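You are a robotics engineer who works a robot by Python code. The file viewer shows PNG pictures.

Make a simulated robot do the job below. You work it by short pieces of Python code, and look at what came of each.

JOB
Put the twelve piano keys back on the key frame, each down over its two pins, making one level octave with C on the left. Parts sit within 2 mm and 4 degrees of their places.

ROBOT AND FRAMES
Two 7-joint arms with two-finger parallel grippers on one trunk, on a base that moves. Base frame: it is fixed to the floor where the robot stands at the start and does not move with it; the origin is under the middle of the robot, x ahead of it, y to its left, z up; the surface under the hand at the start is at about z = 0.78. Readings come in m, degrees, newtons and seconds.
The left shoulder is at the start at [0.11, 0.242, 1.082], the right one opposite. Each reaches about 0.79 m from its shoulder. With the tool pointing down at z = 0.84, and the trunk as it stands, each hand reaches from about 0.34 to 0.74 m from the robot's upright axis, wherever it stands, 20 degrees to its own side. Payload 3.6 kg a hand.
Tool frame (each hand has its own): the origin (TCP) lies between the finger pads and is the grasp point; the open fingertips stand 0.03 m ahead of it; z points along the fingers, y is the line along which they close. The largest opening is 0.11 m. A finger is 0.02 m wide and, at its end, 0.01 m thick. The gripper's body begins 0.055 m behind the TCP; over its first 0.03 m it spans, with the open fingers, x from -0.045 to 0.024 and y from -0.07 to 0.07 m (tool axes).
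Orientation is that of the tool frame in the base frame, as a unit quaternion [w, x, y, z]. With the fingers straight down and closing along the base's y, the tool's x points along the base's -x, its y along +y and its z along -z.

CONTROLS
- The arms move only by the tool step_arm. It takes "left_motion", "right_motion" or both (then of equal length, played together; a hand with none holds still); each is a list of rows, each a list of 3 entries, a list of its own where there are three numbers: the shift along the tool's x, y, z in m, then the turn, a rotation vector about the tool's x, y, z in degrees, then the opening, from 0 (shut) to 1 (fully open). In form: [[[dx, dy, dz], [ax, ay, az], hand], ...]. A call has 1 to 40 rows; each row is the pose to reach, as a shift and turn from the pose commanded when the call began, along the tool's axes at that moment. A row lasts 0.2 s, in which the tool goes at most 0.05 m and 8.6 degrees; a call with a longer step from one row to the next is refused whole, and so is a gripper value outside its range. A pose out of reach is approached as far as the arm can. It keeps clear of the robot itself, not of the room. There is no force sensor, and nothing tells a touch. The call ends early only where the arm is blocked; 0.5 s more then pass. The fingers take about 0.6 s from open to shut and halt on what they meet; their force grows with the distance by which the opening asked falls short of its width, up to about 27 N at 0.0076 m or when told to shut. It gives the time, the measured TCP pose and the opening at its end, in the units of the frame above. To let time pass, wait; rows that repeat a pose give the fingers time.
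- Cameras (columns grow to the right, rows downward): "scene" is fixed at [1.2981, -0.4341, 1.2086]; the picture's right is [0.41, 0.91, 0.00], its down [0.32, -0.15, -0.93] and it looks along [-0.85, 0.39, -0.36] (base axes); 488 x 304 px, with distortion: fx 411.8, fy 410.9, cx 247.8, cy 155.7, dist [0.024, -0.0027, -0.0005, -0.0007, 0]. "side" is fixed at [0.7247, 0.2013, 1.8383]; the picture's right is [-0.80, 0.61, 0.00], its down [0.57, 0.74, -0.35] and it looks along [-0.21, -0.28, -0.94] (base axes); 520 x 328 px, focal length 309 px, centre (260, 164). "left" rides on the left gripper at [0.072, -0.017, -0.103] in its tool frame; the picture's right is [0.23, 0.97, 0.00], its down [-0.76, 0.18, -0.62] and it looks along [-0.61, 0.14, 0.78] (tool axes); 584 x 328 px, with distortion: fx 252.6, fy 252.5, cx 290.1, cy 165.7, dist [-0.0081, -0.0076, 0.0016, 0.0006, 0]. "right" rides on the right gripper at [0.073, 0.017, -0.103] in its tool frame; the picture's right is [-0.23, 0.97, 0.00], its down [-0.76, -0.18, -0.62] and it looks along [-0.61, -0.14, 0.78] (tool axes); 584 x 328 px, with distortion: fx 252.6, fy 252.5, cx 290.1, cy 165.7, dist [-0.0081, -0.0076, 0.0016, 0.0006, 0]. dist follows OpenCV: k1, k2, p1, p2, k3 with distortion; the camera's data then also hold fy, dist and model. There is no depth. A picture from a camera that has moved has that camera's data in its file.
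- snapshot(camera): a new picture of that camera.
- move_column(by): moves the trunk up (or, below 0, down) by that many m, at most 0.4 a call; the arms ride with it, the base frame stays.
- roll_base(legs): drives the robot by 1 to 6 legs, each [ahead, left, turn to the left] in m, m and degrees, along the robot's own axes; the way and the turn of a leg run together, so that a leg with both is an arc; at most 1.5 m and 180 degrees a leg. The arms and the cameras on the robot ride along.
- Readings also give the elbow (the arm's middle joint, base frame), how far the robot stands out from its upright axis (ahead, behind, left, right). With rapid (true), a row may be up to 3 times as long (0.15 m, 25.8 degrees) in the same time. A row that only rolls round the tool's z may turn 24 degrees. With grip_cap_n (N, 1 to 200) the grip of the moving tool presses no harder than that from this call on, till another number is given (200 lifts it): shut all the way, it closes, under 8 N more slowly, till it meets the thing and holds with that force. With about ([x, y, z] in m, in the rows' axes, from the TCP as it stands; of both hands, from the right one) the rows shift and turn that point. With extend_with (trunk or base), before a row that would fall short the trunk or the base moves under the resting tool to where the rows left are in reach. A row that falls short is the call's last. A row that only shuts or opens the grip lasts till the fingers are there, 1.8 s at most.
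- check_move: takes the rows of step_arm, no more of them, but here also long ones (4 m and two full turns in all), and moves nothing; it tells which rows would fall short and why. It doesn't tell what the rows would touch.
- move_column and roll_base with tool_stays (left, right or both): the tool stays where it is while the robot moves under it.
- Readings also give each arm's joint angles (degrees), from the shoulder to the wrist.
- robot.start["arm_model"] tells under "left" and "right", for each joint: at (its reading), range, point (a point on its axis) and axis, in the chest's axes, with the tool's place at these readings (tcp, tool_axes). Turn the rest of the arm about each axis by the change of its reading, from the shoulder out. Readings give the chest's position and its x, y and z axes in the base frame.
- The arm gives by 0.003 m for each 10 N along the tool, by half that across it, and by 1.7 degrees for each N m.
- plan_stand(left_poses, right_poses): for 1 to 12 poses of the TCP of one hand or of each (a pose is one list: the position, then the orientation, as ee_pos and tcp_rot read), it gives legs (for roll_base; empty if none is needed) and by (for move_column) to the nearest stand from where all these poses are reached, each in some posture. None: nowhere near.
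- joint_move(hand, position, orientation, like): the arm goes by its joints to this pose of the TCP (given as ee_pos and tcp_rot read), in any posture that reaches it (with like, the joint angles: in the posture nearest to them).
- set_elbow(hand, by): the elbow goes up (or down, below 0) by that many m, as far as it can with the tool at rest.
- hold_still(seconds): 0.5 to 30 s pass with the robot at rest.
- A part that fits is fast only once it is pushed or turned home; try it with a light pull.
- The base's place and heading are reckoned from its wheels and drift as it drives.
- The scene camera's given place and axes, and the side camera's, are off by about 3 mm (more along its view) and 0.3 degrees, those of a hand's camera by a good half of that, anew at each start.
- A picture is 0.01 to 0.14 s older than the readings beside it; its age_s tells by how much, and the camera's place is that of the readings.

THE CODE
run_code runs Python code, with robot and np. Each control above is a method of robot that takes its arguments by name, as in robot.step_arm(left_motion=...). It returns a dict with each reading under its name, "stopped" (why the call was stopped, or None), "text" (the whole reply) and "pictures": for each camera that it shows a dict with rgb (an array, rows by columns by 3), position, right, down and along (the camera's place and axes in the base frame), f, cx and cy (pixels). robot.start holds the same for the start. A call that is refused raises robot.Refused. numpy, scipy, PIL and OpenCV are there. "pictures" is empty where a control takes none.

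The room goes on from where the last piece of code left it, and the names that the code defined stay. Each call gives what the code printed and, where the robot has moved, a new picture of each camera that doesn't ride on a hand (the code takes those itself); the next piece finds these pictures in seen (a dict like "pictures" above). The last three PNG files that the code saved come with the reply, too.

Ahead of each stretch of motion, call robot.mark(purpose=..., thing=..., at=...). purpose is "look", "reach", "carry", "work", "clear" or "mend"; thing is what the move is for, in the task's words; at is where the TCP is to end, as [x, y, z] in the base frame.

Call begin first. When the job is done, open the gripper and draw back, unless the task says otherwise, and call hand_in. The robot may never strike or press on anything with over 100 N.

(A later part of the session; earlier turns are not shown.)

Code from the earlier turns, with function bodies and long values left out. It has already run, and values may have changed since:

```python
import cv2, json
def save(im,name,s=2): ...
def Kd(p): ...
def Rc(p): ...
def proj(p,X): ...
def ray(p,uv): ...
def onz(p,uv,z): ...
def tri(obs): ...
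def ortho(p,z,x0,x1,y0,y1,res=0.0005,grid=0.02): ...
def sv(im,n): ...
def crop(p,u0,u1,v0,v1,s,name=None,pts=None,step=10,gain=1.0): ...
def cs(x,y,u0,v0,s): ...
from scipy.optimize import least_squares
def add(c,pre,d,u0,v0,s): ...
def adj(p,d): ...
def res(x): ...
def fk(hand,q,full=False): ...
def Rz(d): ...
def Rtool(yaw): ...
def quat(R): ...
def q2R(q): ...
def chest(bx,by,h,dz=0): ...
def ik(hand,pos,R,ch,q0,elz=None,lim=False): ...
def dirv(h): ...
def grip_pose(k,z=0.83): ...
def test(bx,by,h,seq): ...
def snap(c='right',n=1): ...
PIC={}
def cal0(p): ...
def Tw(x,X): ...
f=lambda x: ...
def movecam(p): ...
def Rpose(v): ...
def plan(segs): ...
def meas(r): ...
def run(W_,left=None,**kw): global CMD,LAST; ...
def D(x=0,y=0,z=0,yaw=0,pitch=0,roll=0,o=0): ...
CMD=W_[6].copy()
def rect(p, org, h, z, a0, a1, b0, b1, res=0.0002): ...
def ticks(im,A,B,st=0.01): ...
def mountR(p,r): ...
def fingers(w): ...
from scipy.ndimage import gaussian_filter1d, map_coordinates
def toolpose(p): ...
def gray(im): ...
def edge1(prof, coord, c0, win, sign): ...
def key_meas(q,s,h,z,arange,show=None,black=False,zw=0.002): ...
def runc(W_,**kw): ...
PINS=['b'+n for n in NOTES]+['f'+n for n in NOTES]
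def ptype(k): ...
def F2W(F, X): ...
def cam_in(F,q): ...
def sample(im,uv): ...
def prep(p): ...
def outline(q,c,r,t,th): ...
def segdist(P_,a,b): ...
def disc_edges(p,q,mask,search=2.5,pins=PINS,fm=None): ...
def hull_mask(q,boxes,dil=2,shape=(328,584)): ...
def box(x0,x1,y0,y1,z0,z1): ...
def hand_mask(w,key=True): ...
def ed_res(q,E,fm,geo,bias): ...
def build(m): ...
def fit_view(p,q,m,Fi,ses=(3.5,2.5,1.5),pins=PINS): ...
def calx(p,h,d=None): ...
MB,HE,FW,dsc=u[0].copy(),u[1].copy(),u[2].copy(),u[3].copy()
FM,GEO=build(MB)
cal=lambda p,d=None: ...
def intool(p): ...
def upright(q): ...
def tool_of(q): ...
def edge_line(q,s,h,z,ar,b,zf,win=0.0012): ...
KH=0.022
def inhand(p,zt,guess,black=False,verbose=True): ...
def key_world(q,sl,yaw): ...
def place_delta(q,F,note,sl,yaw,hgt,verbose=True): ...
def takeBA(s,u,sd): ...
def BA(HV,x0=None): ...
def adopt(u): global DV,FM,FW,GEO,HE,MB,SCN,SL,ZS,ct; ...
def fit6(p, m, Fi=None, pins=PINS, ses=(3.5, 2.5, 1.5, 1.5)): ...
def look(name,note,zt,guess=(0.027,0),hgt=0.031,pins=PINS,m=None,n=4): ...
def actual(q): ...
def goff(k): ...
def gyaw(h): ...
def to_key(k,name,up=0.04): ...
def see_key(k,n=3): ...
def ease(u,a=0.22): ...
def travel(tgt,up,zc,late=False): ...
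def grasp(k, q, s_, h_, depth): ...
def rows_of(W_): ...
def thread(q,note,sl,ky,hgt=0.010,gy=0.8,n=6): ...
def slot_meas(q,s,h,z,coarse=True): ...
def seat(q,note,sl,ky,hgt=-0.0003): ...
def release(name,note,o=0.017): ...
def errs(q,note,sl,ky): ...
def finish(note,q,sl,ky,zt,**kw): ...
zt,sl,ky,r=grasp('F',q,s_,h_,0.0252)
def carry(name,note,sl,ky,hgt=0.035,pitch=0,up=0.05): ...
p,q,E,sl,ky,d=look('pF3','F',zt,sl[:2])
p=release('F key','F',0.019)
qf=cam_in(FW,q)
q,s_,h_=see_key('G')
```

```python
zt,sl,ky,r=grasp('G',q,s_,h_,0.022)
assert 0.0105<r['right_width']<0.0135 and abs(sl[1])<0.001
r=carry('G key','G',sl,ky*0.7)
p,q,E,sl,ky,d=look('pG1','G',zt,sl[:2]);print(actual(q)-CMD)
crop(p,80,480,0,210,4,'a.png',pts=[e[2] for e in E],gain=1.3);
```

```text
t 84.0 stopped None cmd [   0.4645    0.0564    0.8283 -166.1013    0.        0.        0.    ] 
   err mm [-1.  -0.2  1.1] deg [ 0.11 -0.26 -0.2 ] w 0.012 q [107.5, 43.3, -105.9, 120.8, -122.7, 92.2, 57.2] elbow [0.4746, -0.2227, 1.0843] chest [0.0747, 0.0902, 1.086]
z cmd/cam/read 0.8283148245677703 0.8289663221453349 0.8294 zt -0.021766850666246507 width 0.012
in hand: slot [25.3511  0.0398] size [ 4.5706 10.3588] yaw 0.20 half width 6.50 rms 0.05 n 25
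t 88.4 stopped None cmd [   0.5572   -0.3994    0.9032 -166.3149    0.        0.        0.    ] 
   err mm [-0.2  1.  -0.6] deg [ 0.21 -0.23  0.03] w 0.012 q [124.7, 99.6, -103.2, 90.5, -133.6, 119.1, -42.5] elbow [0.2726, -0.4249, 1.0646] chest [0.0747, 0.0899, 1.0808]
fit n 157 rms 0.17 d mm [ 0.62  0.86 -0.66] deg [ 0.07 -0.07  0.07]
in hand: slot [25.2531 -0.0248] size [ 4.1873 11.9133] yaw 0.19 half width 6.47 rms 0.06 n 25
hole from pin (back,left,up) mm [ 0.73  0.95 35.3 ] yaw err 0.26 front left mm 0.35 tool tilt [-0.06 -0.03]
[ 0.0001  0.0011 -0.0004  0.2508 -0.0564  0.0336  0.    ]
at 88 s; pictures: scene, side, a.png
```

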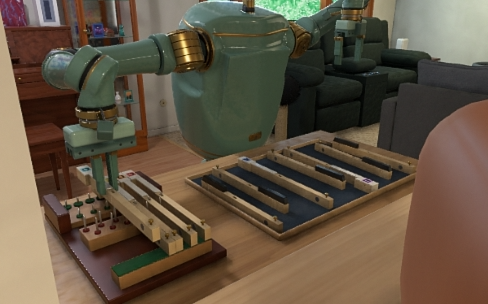

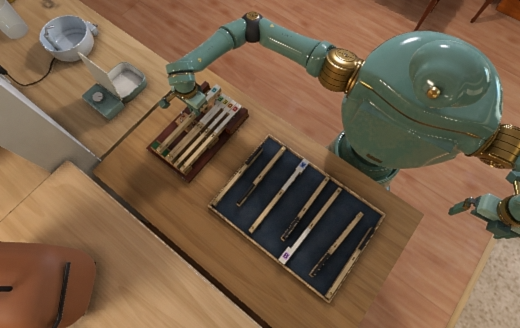

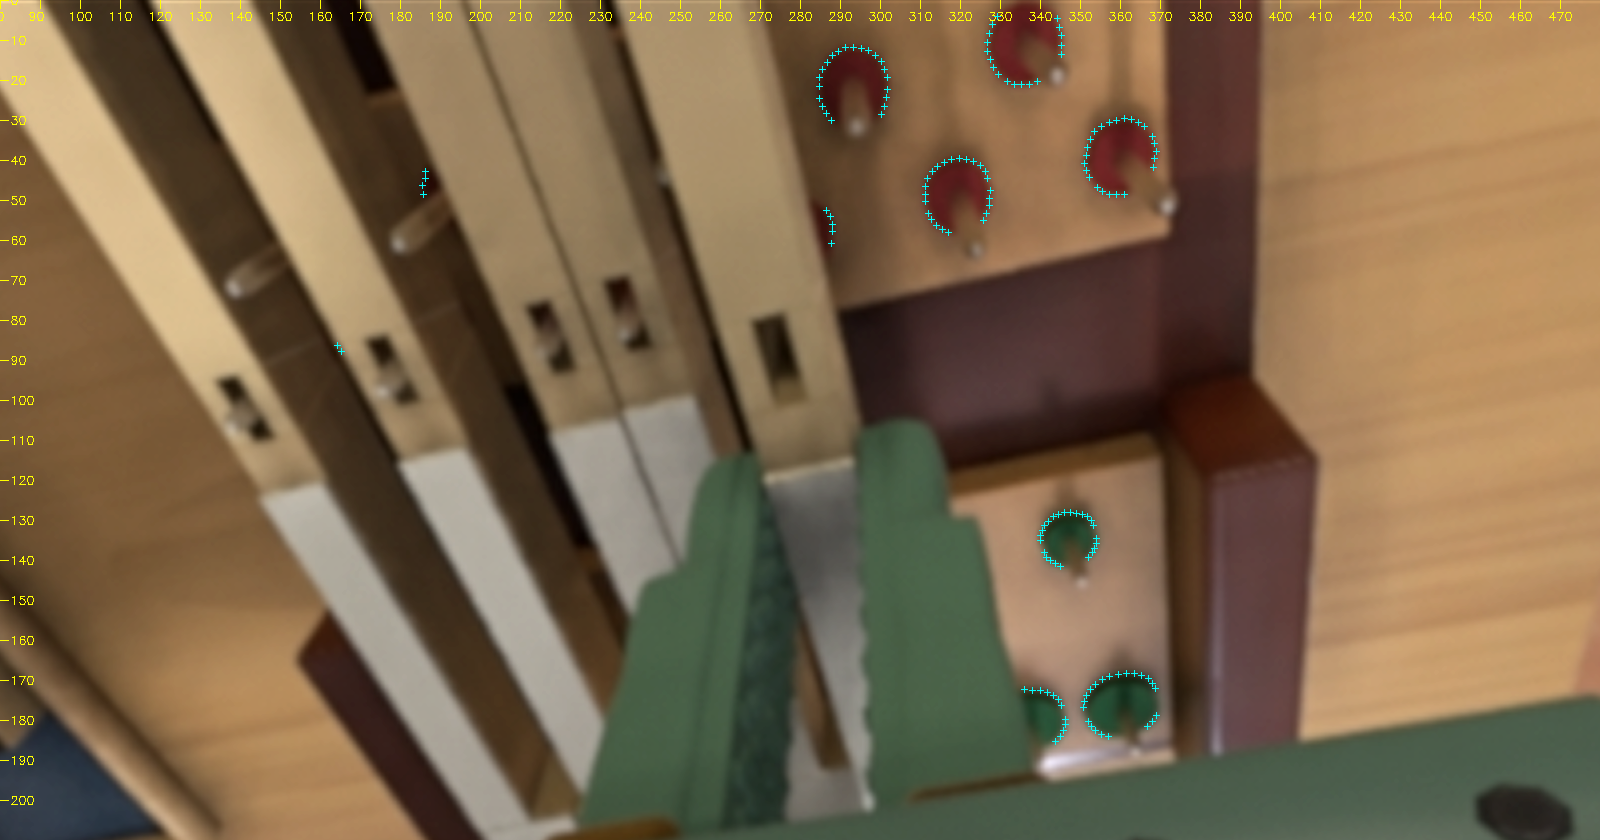

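```python
import io,contextlib
def quiet(f,*a,**k):
    with contextlib.redirect_stdout(io.StringIO()): return f(*a,**k)
PLACED={'m2':[],'pC1':[],'pC2':[],'pC3':[],'pC4':[],'pD1':['C'],'pD2':['C'],'pD3':['C'],'pE1':['C','D'],'pE2':['C','D'],'pE3':['C','D'],'pF1':['C','D','E'],'pF2':['C','D','E'],'pF3':['C','D','E'],'pG1':['C','D','E','F']}
def key_boxes(n):
    b=FM['b'+n][1]
    if '#' in n: return [box(-0.107,0.162,b-0.0065,b+0.0065,0,0.0225),box(-0.107,-0.014,b-0.006,b+0.006,0.02,0.035)]
    f=FM['f'+n][1];return [box(-0.107,0.162,b-0.0065,b+0.0065,0,0.024),box(-0.159,-0.107,f-0.0114,f+0.0114,0,0.024)]
def clipbox(X,amax):
    X=X.copy();X[:,0]=np.minimum(X[:,0],amax);return X
def occ(qf,placed,w=0.012,key=True):
    m=hand_mask(w,key)
    if placed: m=m|hull_mask(qf,[clipbox(b,qf['position'][0]+0.02) for n in placed for b in key_boxes(n)],1)
    return m
QF={}
for n,pl in PLACED.items():
    p=PIC[n];m=occ(cam_in(FW,cal(p)),pl);q_,E_=quiet(fit6,p,m);QF[n]=cam_in(FW,q_)
# rough line places from two views
def lineX(L,t): 
    t=np.asarray(t,float);return np.c_[t,L[1]+0*t,L[2]+0*t] if L[0]=='a' else np.c_[L[1]+0*t,t,L[2]+0*t]
def two(n1,u1,n2,u2,ax):
    i=1 if ax=='a' else 0;A=[];b=[]
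    for n,u in((n1,u1),(n2,u2)):
        v=ray(QF[n],u)[0];c=QF[n]['position'];A.append([v[2],-v[i]]);b.append(v[2]*c[i]-v[i]*c[2])
    return np.linalg.solve(A,b)
print('base right',two('pG1',(394.3,60),'pD1',(481,50),'a'))
print('cheek right',two('pG1',(407,150),'pD1',(497,130),'a'))
print('rail end',two('pG1',(371.5,30),'pD1',(475.5,20),'a'))
print('cheek left',two('pG1',(170,185),'pE1',(210,178),'a'))
print('rail front',onz(QF['pG1'],[[330,67.7]],-0.0028),onz(QF['pG1'],[[340,117.5]],-0.0139),onz(QF['pG1'],[[395,116]],0.014))
```

```text
base right [-0.1067 -0.0279]
cheek right [-0.1045  0.0147]
rail end [-0.0838 -0.0045]
cheek left [0.1102 0.0049]
rail front [[-0.0146 -0.0536 -0.0028]] [[-0.0624 -0.0575 -0.0139]] [[-0.0545 -0.0944  0.014 ]]
at 88 s; pictures: none, as the robot has not moved
```

```python
LINES={'baseR':['a',-0.106,-0.028,-0.045,0.06],'baseL':['a',0.106,-0.028,-0.045,0.06],'cheekR':['a',-0.1045,0.014,-0.15,-0.058],'cheekL':['a',0.1045,0.014,-0.15,-0.058],
'railR':['a',-0.0835,-0.003,-0.012,0.03],'railF':['b',-0.0146,-0.0028,-0.08,0.08],'frontB':['b',-0.0624,-0.0139,-0.078,0.078]}
def line_edges(p,q,mask,search=2.5):
    im=prep(p);out=[];ts=np.arange(-search-1.5,search+1.51,0.1)
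    segs={k:proj(q,[FM[k],FM[k]+[0,0,GEO[ptype(k)][2]]]) for k in PINS}
    for k,L in LINES.items():
        t=np.arange(L[3],L[4],0.003);X=lineX(L,t);uv=proj(q,X);tg=proj(q,lineX(L,t+1e-4))-uv
        n=np.c_[tg[:,1],-tg[:,0]];n/=np.linalg.norm(n,axis=1,keepdims=True)
        ok=(uv[:,0]>5)&(uv[:,0]<578)&(uv[:,1]>3)&(uv[:,1]<320)
        for j in PINS: ok&=segdist(uv,*segs[j])>7
        for o in(-3,0,3):
            iu=np.clip(np.round(uv+o*n).astype(int),0,[583,327]);ok&=~mask[iu[:,1],iu[:,0]]
        for i in np.where(ok)[0]:
            S_=sample(im,uv[i]+ts[:,None]*n[i]);g=np.linalg.norm(np.gradient(gaussian_filter1d(S_,3,axis=0),ts,axis=0),axis=1)
            j=np.argmax(np.where(np.abs(ts)<=search,g,-1))
            if abs(ts[j])>search-0.15 or g[j]<6: continue
            w=np.clip(g-0.6*g[j],0,None)*(np.abs(ts-ts[j])<1.5);t0=(w*ts).sum()/w.sum()
            out.append((k,t[i],uv[i]+t0*n[i],n[i]))
    return out
def line_res(q,E,lines=None):
    if not E: return np.zeros(0)
    lines=lines or LINES
    X=np.concatenate([lineX(lines[e[0]],[e[1]]) for e in E]);return ((proj(q,X)-np.array([e[2] for e in E]))*np.array([e[3] for e in E])).sum(1)
MK={n:occ(QF[n],PLACED[n]) for n in QF}
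for se in(3.0,2.0):
    LE={n:line_edges(PIC[n],QF[n],MK[n],se) for n in QF}
    for k in LINES:
        L0=list(LINES[k])
        def f(x):
            L={k:[L0[0],x[0],x[1]]};return np.r_[np.concatenate([line_res(QF[n],[e for e in LE[n] if e[0]==k],L) for n in QF])/0.3,(x-L0[1:3])/0.002]
        s=least_squares(f,L0[1:3],loss='soft_l1',x_scale=1e-3);LINES[k][1:3]=list(s.x)
        if se==2: print(k,s.x*1e3,len(s.fun),'rms %.2f'%(np.std(s.fun[:-2])*0.3),[round(float(np.median(line_res(QF[n],[e for e in LE[n] if e[0]==k]))),2) for n in QF if any(e[0]==k for e in LE[n])])
TIP=np.array([0,0,0.029])
def tip_pts(p,q,mask,search=2.5,skip=()):
    G=p['rgb'][...,2].astype(np.float32);G=cv2.GaussianBlur(G,(0,0),0.8)-cv2.GaussianBlur(G,(0,0),2.0);out=[]
    for k in PINS[:12]:
        if k[1:] in skip: continue
        uv=proj(q,FM[k]+TIP)
        if not(6<uv[0]<577 and 6<uv[1]<320): continue
        iu=np.round(uv).astype(int)
        if mask[iu[1]-3:iu[1]+4,iu[0]-3:iu[0]+4].any(): continue
        g=np.arange(-search,search+0.01,0.1);U,V=np.meshgrid(uv[0]+g,uv[1]+g)
        Z=map_coordinates(G[iu[1]-6:iu[1]+7,iu[0]-6:iu[0]+7],[V-iu[1]+6,U-iu[0]+6],order=3,mode='nearest');i,j=np.unravel_index(np.argmax(Z),Z.shape)
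        if min(i,j)==0 or max(i,j)==len(g)-1 or Z[i,j]<5: continue
        out.append((k,np.array([U[i,j],V[i,j]]),Z[i,j]))
    return out
HM=hand_mask(0.012)
TP={n:tip_pts(PIC[n],QF[n],HM) for n in QF}
f=lambda x:np.concatenate([proj(QF[n],FM[k]+x)-uv for n in QF for k,uv,z in TP[n]])
s=least_squares(lambda x:f(x)/0.3,TIP,loss='soft_l1',x_scale=1e-3);TIP=s.x;rr=f(TIP).reshape(-1,2);print('tip',TIP*1e3,len(rr),rr.std(0),np.median(np.abs(rr),0))
for n in ['pC3','pE2','pF2','pG1']: print(n,[(k,tuple(np.round(proj(QF[n],FM[k]+TIP)-uv,1).tolist()),int(z)) for k,uv,z in TP[n]])
```

```text
baseR [-106.4644  -27.4152] 201 rms 0.20 [0.02, -0.07, -0.02, 0.04, -0.05, 0.07, 0.07, -0.07, 0.03, -0.0, 0.09, -0.0, -0.02, -0.04, -0.02]
baseL [106.0882 -27.3252] 155 rms 0.21 [0.01, 0.06, -0.04, -0.15, 0.09, -0.1]
cheekR [-105.5402   12.2416] 335 rms 0.11 [-0.01, -0.08, -0.06, -0.08, 0.12, 0.04, -0.05, -0.02, 0.08, -0.04, 0.11, -0.01, 0.02, -0.02, -0.02]
cheekL [105.5471  12.4868] 102 rms 0.09 [0.02, -0.08, -0.12, 0.04, 0.07, -0.1, 0.03, -0.11, -0.09, 0.09]
railR [-83.6448  -3.4748] 68 rms 0.25 [0.02, -0.08, -0.12, 0.4, -0.0, -0.02, -0.12, 0.08, 0.05, 0.1, 0.07, 0.03, -0.07, -0.11]
railF [-15.2804  -3.839 ] 529 rms 0.10 [0.04, -0.02, -0.01, 0.02, 0.04, -0.01, 0.0, 0.05, -0.04, -0.02, 0.02, 0.03, -0.03, 0.02, -0.02]
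frontB [-65.0473 -14.6949] 477 rms 0.16 [0.02, 0.05, 0.01, 0.05, 0.05, -0.0, 0.06, 0.0, -0.12, -0.03, -0.17, -0.07, -0.13, -0.08, -0.17]
tip [-0.1055 -0.0305 28.7127] 130 [0.2148 0.5185] [0.1229 0.3088]
pC3 [('bC#', (-0.4, 0.2), 17), ('bD', (0.0, 0.1), 19), ('bD#', (-0.0, 0.3), 25), ('bE', (-0.2, 0.3), 33), ('bF', (-0.1, 0.3), 24), ('bG', (0.2, -0.1), 18), ('bA', (0.5, -0.3), 25)]
pE2 [('bC', (0.1, -0.7), 15), ('bC#', (0.0, 0.0), 34), ('bD', (-0.5, -0.4), 15), ('bD#', (-0.2, -0.4), 20), ('bF', (-0.3, 0.8), 11), ('bF#', (-0.1, 0.4), 27), ('bG', (0.2, 1.0), 8), ('bG#', (-0.0, 0.4), 21), ('bA', (0.0, -0.4), 23), ('bB', (0.4, -0.7), 30)]
pF2 [('bC', (0.6, -1.5), 15), ('bC#', (0.3, -0.2), 30), ('bD', (0.3, -1.0), 12), ('bD#', (0.5, 0.8), 24), ('bF#', (-0.2, -0.6), 21), ('bG', (-0.2, 0.4), 21), ('bG#', (-0.2, 1.0), 11), ('bA', (-0.2, 0.1), 18), ('bA#', (-0.3, 0.1), 25), ('bB', (-0.2, -0.5), 35)]
pG1 [('bC', (-0.2, -0.9), 20), ('bC#', (-0.0, 0.1), 27), ('bD', (0.1, -0.4), 19), ('bD#', (0.2, 0.1), 26), ('bE', (0.1, -0.4), 10), ('bF', (-0.1, -0.2), 15), ('bG#', (-0.0, -0.0), 22), ('bA', (-0.1, 0.0), 10), ('bA#', (0.2, 0.1), 23), ('bB', (-0.2, -0.1), 29)]
at 88 s; pictures: none, as the robot has not moved
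```

```python
ON=['C','D','E','F']
def fitall(p,placed=None,w=0.012,key=True,discs=True,verbose=True,hm=None):
    placed=ON if placed is None else placed;x=np.zeros(7);hm=hand_mask(w,key) if hm is None else hm
    for se in(4.5,3.0,2.0,1.5):
        qf=cam_in(FW,cal(p,x[:6]));m=hm.copy()
        if placed: m|=hull_mask(qf,[clipbox(b,qf['position'][0]+0.02) for n in placed for b in key_boxes(n)],1)
        E=disc_edges(p,qf,m,min(se,3.5)) if discs else [];L=line_edges(p,qf,m,se);T=tip_pts(p,qf,hm,max(se,2.0))
        def f(x):
            qf=cam_in(FW,cal(p,x[:6]));r=[x/np.r_[[0.0012]*3,np.radians([0.1,0.1,0.15]),0.15]]
            r.append(ed_res(qf,E,FM,GEO,x[6]+0.08)/0.35 if E else np.zeros(0));r.append(line_res(qf,L)/0.4)
            if T: r.append(((proj(qf,[FM[k]+TIP for k,_,_ in T])-np.array([t[1] for t in T]))/[0.25,0.55]).ravel())
            return np.concatenate(r)
        s=least_squares(f,x,loss='soft_l1',x_scale=[1e-3]*6+[.3]);x=s.x
    sd=np.sqrt(np.diag(np.linalg.inv(s.jac.T@s.jac)))
    if verbose: print('fit disc/line/tip',len(E),len(L),len(T),'rms %.2f'%np.std(s.fun),'d mm',np.round(x[:3]*1e3,2),'deg',np.round(np.degrees(x[3:6]),2),'sd yaw %.2f'%np.degrees(sd[5]))
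    return cal(p,x[:6]),[(0,0,e[2]) for e in E]+[(0,0,e[2]) for e in L]+[(0,0,t[1]) for t in T]
for n,note,z_ in [('pD1','D',-0.0222),('pE1','E',-0.02176),('pF1','F',-0.02587),('pF3','F',-0.02587),('pG1','G',zt)]:
    sl_,ky_=quiet(inhand,PIC[n],z_,[0.025,0])
    for dd in(True,False):
        q_,E_=fitall(PIC[n],PLACED[n],discs=dd,verbose=False);print(n,dd,end=' ');place_delta(q_,FW,note,sl_,ky_,0)
def look(name,note,zt,guess=(0.027,0),hgt=0.031,n=4):
    PIC[name]=p=snap(n=n);q,E=fitall(p)
    sl,ky=inhand(p,zt,guess,'#' in note);d=place_delta(q,FW,note,sl,ky,hgt)
    return p,q,E,sl,ky,d
q,E=fitall(PIC['pG1']);sl,ky=inhand(PIC['pG1'],zt,[0.025,0])
crop(PIC['pG1'],80,480,0,210,4,'a.png',pts=[e[2] for e in E],gain=1.3);
```

```text
pD1 True hole from pin (back,left,up) mm [-1.09  0.14 35.44] yaw err 0.14 front left mm -0.18 tool tilt [0.08 0.21]
pD1 False hole from pin (back,left,up) mm [-1.11  0.14 35.43] yaw err 0.16 front left mm -0.24 tool tilt [0.06 0.2 ]
pE1 True hole from pin (back,left,up) mm [ 0.    0.87 34.82] yaw err 0.03 front left mm 0.81 tool tilt [ 0.04 -0.06]
pE1 False hole from pin (back,left,up) mm [ 0.04  0.87 34.8 ] yaw err 0.02 front left mm 0.82 tool tilt [ 0.03 -0.07]
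pF1 True hole from pin (back,left,up) mm [-0.28  0.1  36.87] yaw err 0.13 front left mm -0.19 tool tilt [2.82 0.12]
pF1 False hole from pin (back,left,up) mm [-0.29  0.05 36.81] yaw err 0.13 front left mm -0.24 tool tilt [2.79 0.1 ]
pF3 True hole from pin (back,left,up) mm [0.4  0.44 7.57] yaw err 0.16 front left mm 0.08 tool tilt [2.75 0.15]
pF3 False hole from pin (back,left,up) mm [0.4  0.42 7.53] yaw err 0.16 front left mm 0.04 tool tilt [2.71 0.15]
pG1 True hole from pin (back,left,up) mm [ 0.76  0.96 35.15] yaw err 0.24 front left mm 0.40 tool tilt [-0.09  0.02]
pG1 False hole from pin (back,left,up) mm [ 0.81  0.93 35.13] yaw err 0.22 front left mm 0.42 tool tilt [-0.12  0.02]
fit disc/line/tip 153 97 10 rms 0.41 d mm [ 0.66  0.93 -0.79] deg [ 0.01 -0.04  0.06] sd yaw 0.03
in hand: slot [25.2528 -0.0248] size [ 4.1876 11.9135] yaw 0.19 half width 6.47 rms 0.06 n 25
at 88 s; pictures: a.png
```

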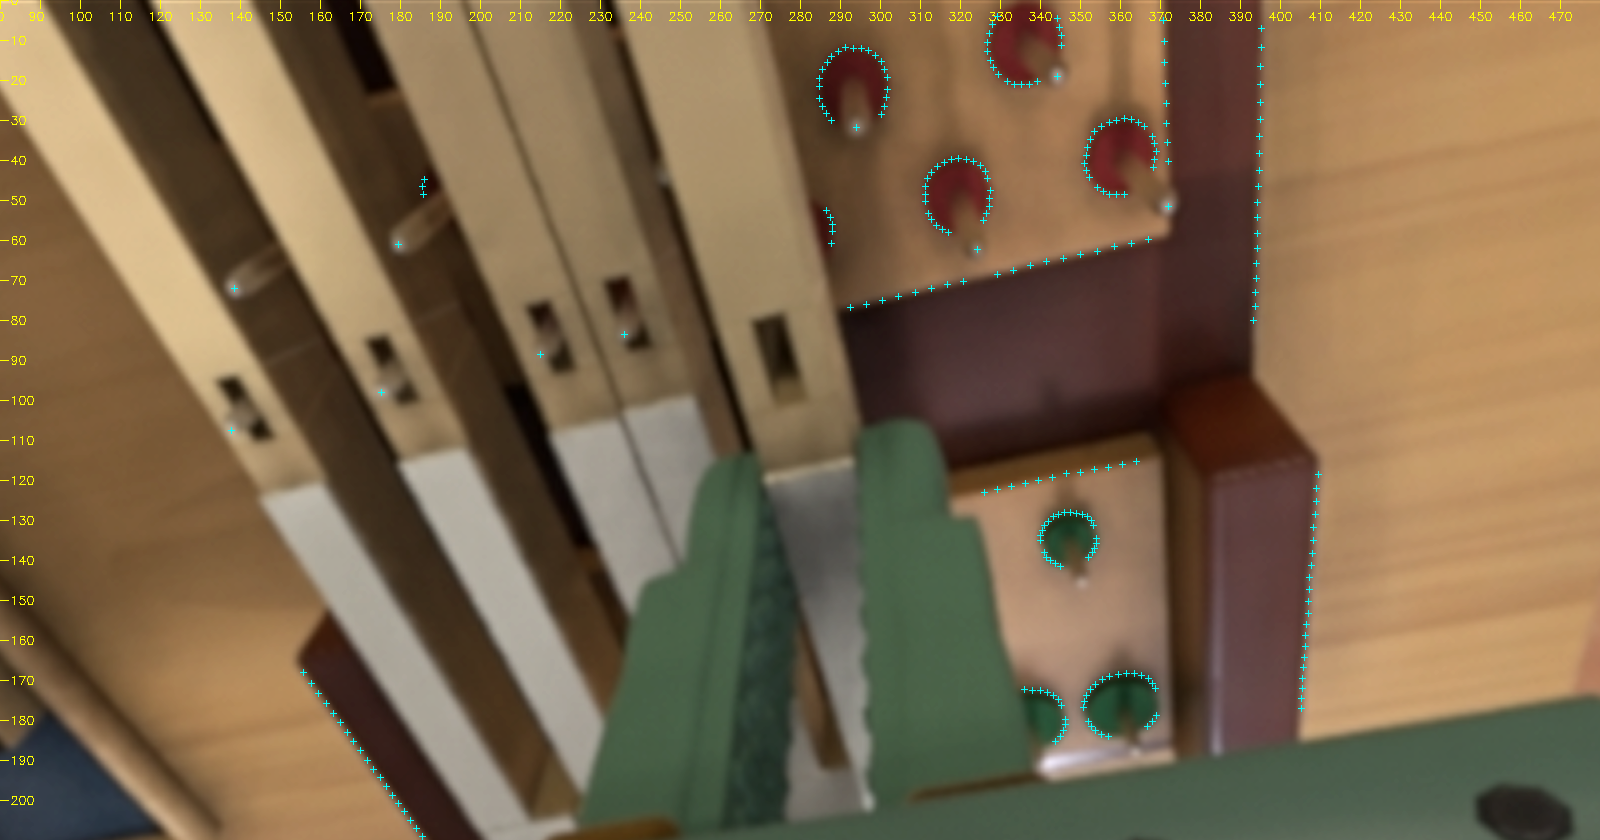

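```python
p,q,sl,ky,ok=finish('G',q,sl,ky,zt);print(ok)
crop(p,80,480,0,210,4,'a.png',gain=1.3);
crop(snap('scene',4),50,230,150,280,8,'b.png',gain=1.3);
```

```text
t 89.9 stopped None cmd [   0.5567   -0.4004    0.878  -166.4578    0.        0.        0.    ] 
   err mm [-0.5  0.2 -0.6] deg [-0.1  -0.13 -0.1 ] w 0.012 q [123.7, 100.2, -106.8, 90.7, -130.1, 112.4, -38.4] elbow [0.2666, -0.4275, 1.0598] chest [0.0747, 0.0899, 1.0808]
fit disc/line/tip 131 81 10 rms 0.55 d mm [ 0.51  0.24 -0.22] deg [ 0.02 -0.15 -0.06] sd yaw 0.03
in hand: slot [25.2865 -0.029 ] size [ 4.2609 11.9523] yaw 0.13 half width 6.51 rms 0.08 n 25
hole from pin (back,left,up) mm [-0.86  0.23  9.8 ] yaw err -0.28 front left mm 0.87 tool tilt [-0.15  0.06]
[-0.0007  0.0013 -0.0007 -0.0767 -0.1547 -0.0597  0.    ]
t 91.0 stopped None cmd [   0.5573   -0.4005    0.8679 -166.2365    0.        0.        0.    ] 
   err mm [-0.7  0.6  1.5] deg [ 0.13 -0.57  0.07] w 0.012 q [123.2, 99.8, -108.1, 90.1, -128.6, 110.0, -37.8] elbow [0.2707, -0.4271, 1.0623] chest [0.0745, 0.0899, 1.0809]
fit disc/line/tip 122 74 10 rms 0.66 d mm [-0.14  0.69 -1.03] deg [ 0.05 -0.03 -0.04] sd yaw 0.03
in hand: slot [25.366  -0.0437] size [ 4.5826 11.7731] yaw 0.17 half width 6.51 rms 0.05 n 25
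hole from pin (back,left,up) mm [ 0.26 -0.23  0.81] yaw err 0.20 front left mm -0.70 tool tilt [-0.24  0.05]
[-0.0002  0.001   0.0005  0.1457 -0.2424 -0.0451  0.    ]
True
at 91 s; pictures: scene, side, a.png, b.png
```

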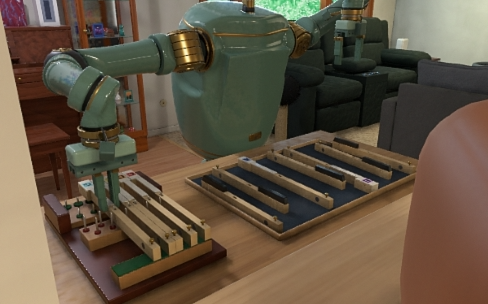

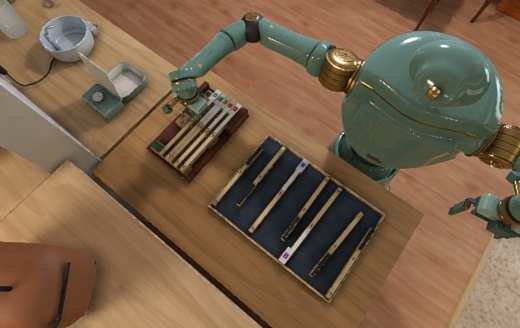

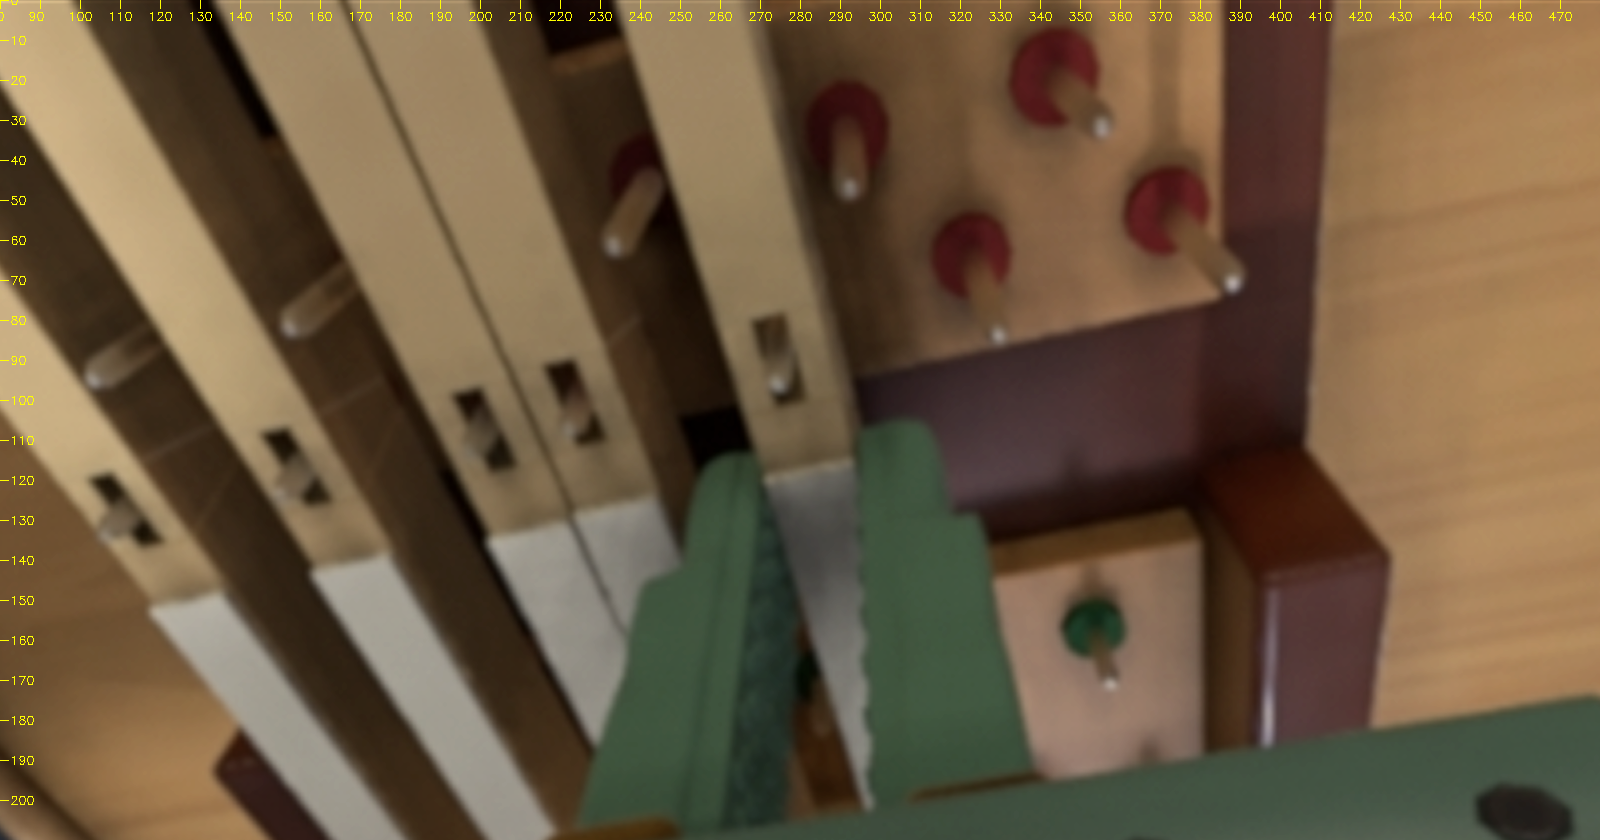

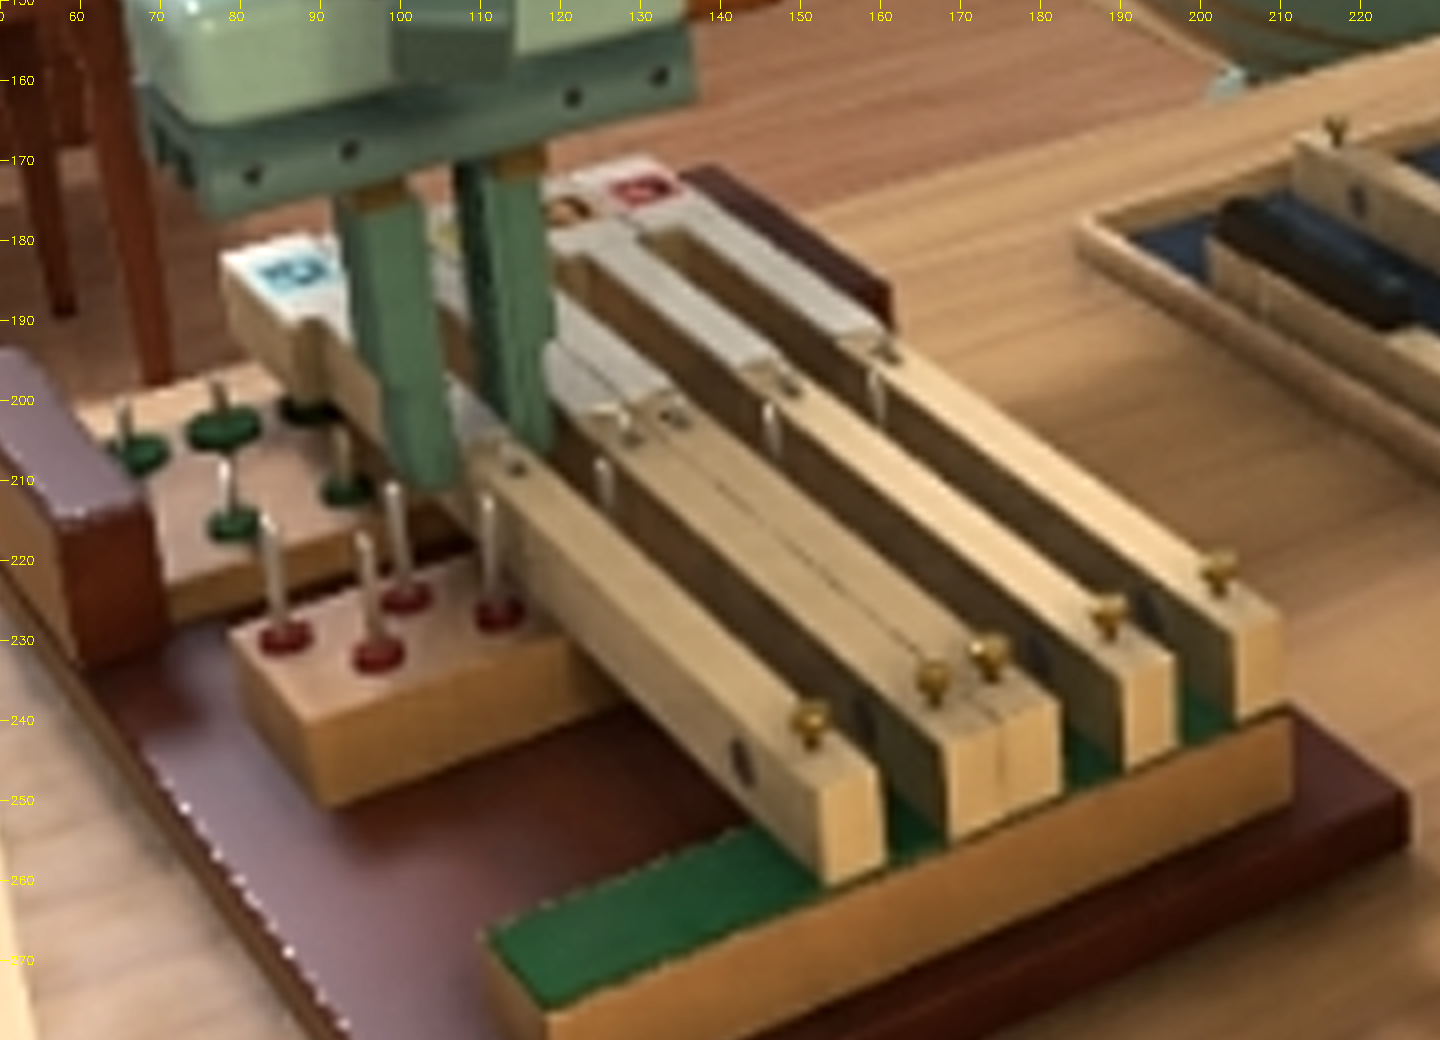

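```python
HOFF=D(-0.0005,0.0006,-0.0004,0.11)
OFFS=[]
def aim(q,note,sl,ky,hgt):
    d=place_delta(q,FW,note,sl,ky,hgt,False);a=actual(q);off=a-CMD;T=a+d
    OFFS.append(off);mo=np.mean(OFFS,0)
    est=off.copy();est[:3]=0.5*off[:3]+0.2*mo[:3]+0.3*HOFF[:3];est[3]=0.2*off[3]+0.8*HOFF[3]
    d=T-est-CMD;d[4:]=0;return d
def thread(q,note,sl,ky,hgt=0.010,gy=None,n=6):
    OFFS.clear();d=aim(q,note,sl,ky,hgt)
    return runc(plan([(0,1.2,d*[1,1,0,1,1,1,1]),(0.5,n,d*[0,0,1,0,0,0,0])]))
def seat(q,note,sl,ky,hgt=0.0):
    d=aim(q,note,sl,ky,hgt)
    return runc(plan([(0,1.2,d*[1,1,0,1,1,1,1]),(0.3,4,d*[0,0,1,0,0,0,0])]))
def report(p,w):
    q,E=fitall(p,w=w,verbose=False);qf=cam_in(FW,q);o={}
    for n in ON:
        uv=proj(qf,FM['b'+n]+[0,0,KH])
        if 12<uv[0]<570 and 16<uv[1]<175 and not hand_mask(w,False)[int(uv[1]),int(uv[0])]:
            s1,sz=slot_meas(qf,FM['b'+n][:2],0,KH,False);o[n]=np.round((s1-FM['b'+n][:2])*1e3,1).tolist()
    print('slots from pins',o)
p=release('G key','G');ON.append('G');report(p,0.017)
r=to_key('A','A key')
q,s_,h_=see_key('A')
```

```text
t 91.6 stopped None cmd [   0.5573   -0.4005    0.8679 -166.2365    0.        0.        0.017 ] 
   err mm [1.2 1.2 1.7] deg [ 0.13 -0.57  0.07] w 0.0171 q [123.2, 99.7, -108.0, 90.0, -128.7, 110.1, -37.9] elbow [0.2704, -0.429, 1.0598] chest [0.0746, 0.0901, 1.0809]
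slots from pins {'C': [0.2, 0.3], 'D': [0.6, 0.1], 'E': [-0.3, -0.1], 'F': [0.6, 0.0], 'G': [0.4, 0.1]}
t 95.5 stopped None cmd [   0.4726    0.0004    0.866  -166.8225    0.        0.        0.02  ] 
   err mm [ 0.5  0.2 -0.7] deg [ 0.03 -0.13 -0.1 ] w 0.02 q [114.5, 55.1, -107.3, 126.2, -119.3, 95.2, 49.1] elbow [0.4474, -0.2814, 1.1094] chest [0.0738, 0.0895, 1.0884]
slot [0.4965 0.0055] size 4.01 x 11.65 stick width 13.73 centre off -0.27 h 13.25 rms 0.09 n 18
vs earlier [-0.5 -0.6] 0.07
at 96 s; pictures: scene, side, a.png
```

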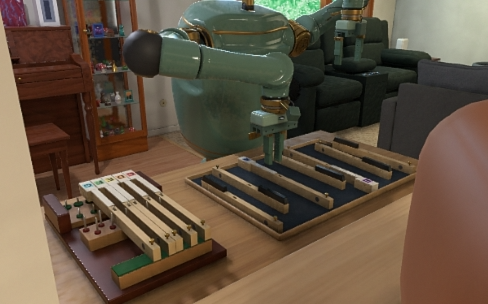

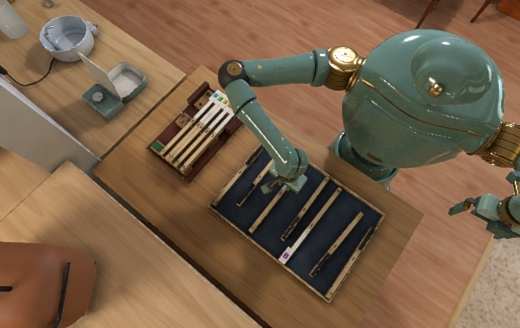

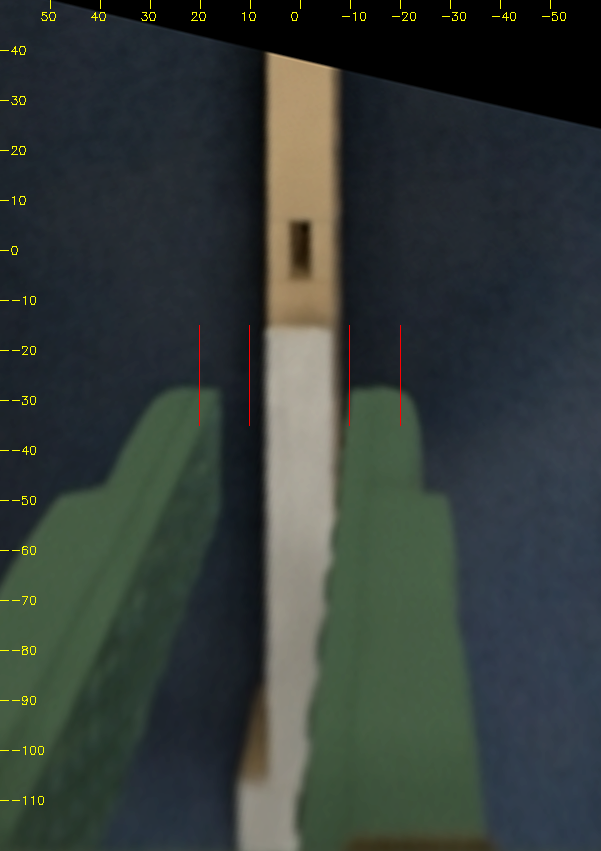

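```python
zt,sl,ky,r=grasp('A',q,s_,h_,0.022)
assert 0.0105<r['right_width']<0.0135 and abs(sl[1])<0.001
r=carry('A key','A',sl,ky*0.8)
p,q,E,sl,ky,d=look('pA1','A',zt,sl[:2]);print(actual(q)-CMD)
crop(p,40,440,0,220,4,'a.png',pts=[e[2] for e in E],gain=1.3);
```

```text
t 97.4 stopped None cmd [   0.4718    0.0008    0.8296 -166.8704    0.        0.        0.    ] 
   err mm [ 0.9  0.8 -0.6] deg [ 0.08 -0.01 -0.11] w 0.0118 q [110.1, 54.0, -110.0, 125.1, -122.8, 90.1, 52.2] elbow [0.4506, -0.2778, 1.0959] chest [0.0738, 0.0897, 1.0882]
z cmd/cam/read 0.8295594367475179 0.8295861597603773 0.829 zt -0.022255000597843022 width 0.0118
in hand: slot [25.0889 -0.1583] size [ 4.1981 11.8193] yaw 0.02 half width 6.52 rms 0.06 n 25
t 101.8 stopped None cmd [   0.564    -0.4264    0.9034 -166.2498    0.        0.        0.    ] 
   err mm [-0.2  2.1  0.2] deg [ 0.03 -0.14 -0.21] w 0.0119 q [122.2, 98.6, -101.1, 84.2, -133.1, 117.9, -47.2] elbow [0.2732, -0.4266, 1.0684] chest [0.0762, 0.0906, 1.0816]
fit disc/line/tip 60 86 10 rms 0.58 d mm [ 0.56 -0.4  -1.06] deg [-0.06 -0.08  0.04] sd yaw 0.04
in hand: slot [25.1776 -0.1569] size [ 4.137  11.8631] yaw 0.08 half width 6.45 rms 0.06 n 25
hole from pin (back,left,up) mm [ 0.57  0.61 34.53] yaw err 0.01 front left mm 0.58 tool tilt [-0.02  0.17]
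[-0.0002  0.0015 -0.0009  0.0543 -0.0238 -0.1666  0.    ]
at 102 s; pictures: scene, side, a.png
```

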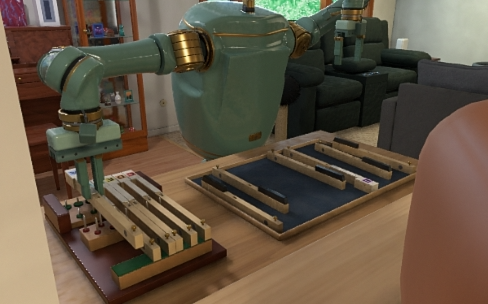

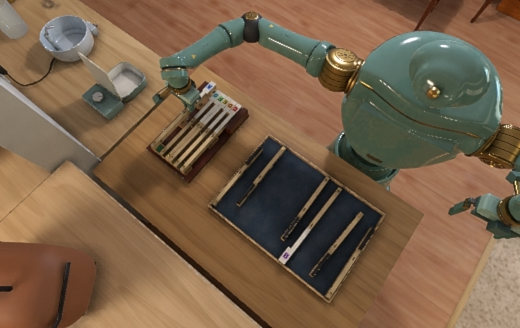

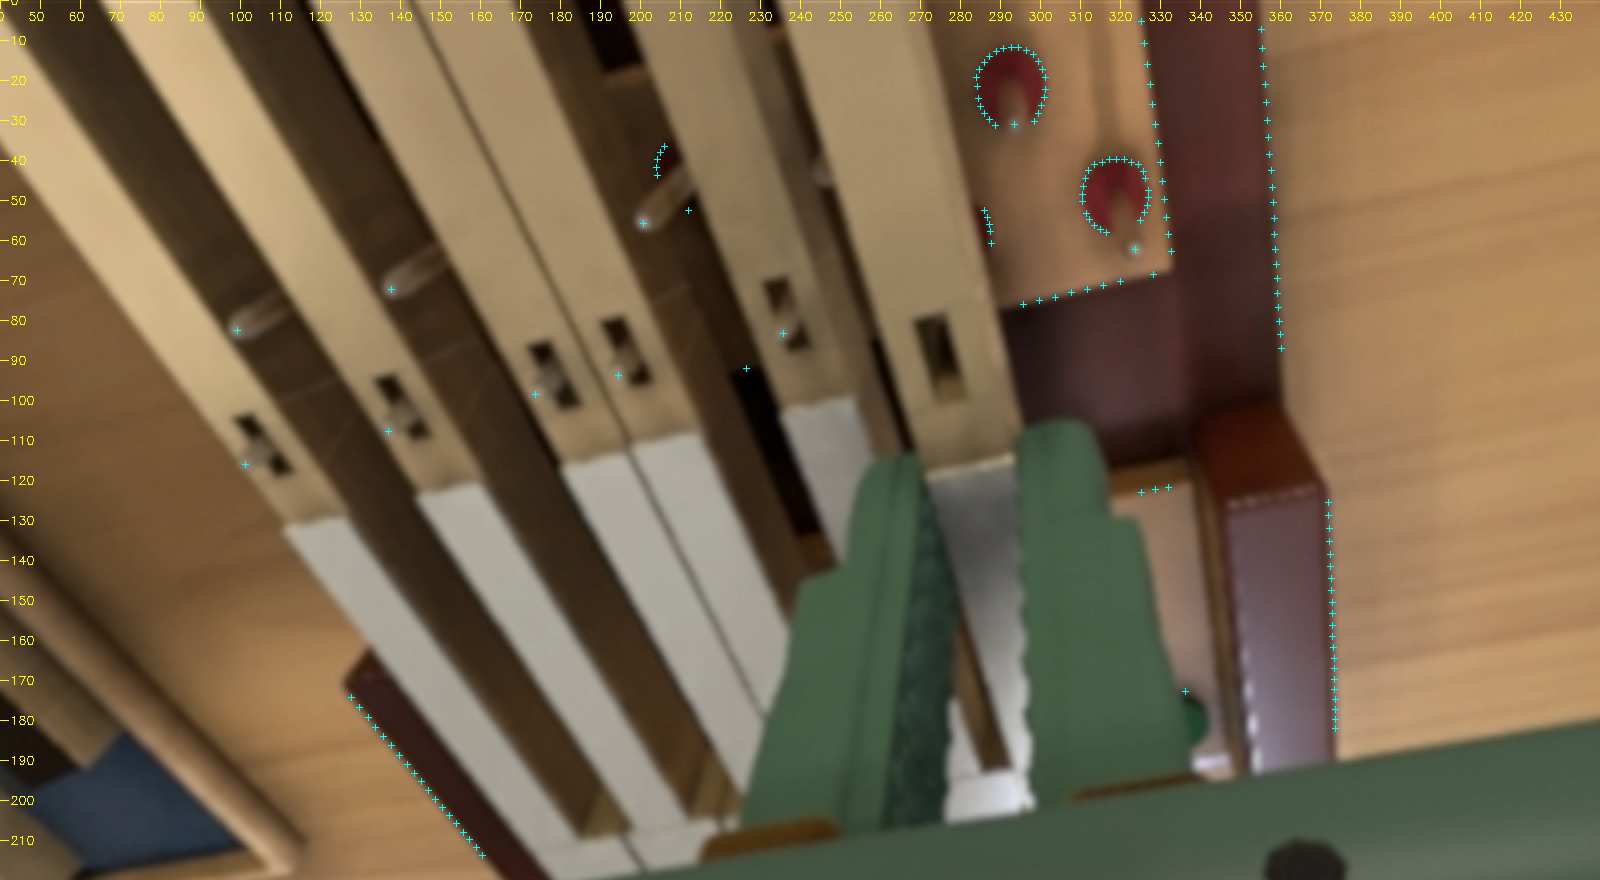

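```python
HOFF=D(-0.0004,0.0011,-0.0004,0.11)
p,q,sl,ky,ok=finish('A',q,sl,ky,zt);print(ok)
crop(p,40,440,0,220,4,'a.png',gain=1.3);
crop(snap('scene',4),40,230,150,290,8,'b.png',gain=1.3);
```

```text
t 103.3 stopped None cmd [   0.5636   -0.427     0.8787 -166.3057    0.        0.        0.    ] 
   err mm [-0.2  0.6  0.2] deg [ 0.2  -0.01 -0.11] w 0.0119 q [126.0, 99.2, -108.4, 84.0, -130.5, 112.6, -44.8] elbow [0.2776, -0.4276, 1.0617] chest [0.0761, 0.0908, 1.0817]
fit disc/line/tip 55 72 11 rms 0.60 d mm [ 0.34 -0.99 -0.23] deg [-0.03 -0.17 -0.02] sd yaw 0.04
in hand: slot [25.1876 -0.1479] size [ 4.3002 11.9176] yaw 0.08 half width 6.46 rms 0.07 n 25
hole from pin (back,left,up) mm [-0.   -0.35 10.95] yaw err 0.08 front left mm -0.54 tool tilt [0.07 0.06]
[-0.0002  0.0009  0.0002  0.1773  0.0653 -0.0604  0.    ]
t 104.3 stopped None cmd [   0.5636   -0.4268    0.868  -166.3334    0.        0.        0.    ] 
   err mm [-0.5  0.7 -0.1] deg [ 0.11 -0.01 -0.11] w 0.0119 q [125.4, 99.3, -110.1, 84.0, -128.6, 109.4, -43.0] elbow [0.2724, -0.4231, 1.0604] chest [0.0759, 0.091, 1.0817]
fit disc/line/tip 53 64 11 rms 0.64 d mm [-0.09 -0.03 -0.52] deg [ 0.05 -0.13  0.04] sd yaw 0.04
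in hand: slot [25.2731 -0.1144] size [ 4.6001 11.7992] yaw 0.06 half width 6.44 rms 0.06 n 25
hole from pin (back,left,up) mm [-0.27 -0.3  -0.54] yaw err 0.01 front left mm -0.32 tool tilt [0.08 0.15]
[-0.0006  0.0006 -0.0006  0.1511  0.083  -0.1516  0.    ]
True
at 104 s; pictures: scene, side, a.png, b.png
```

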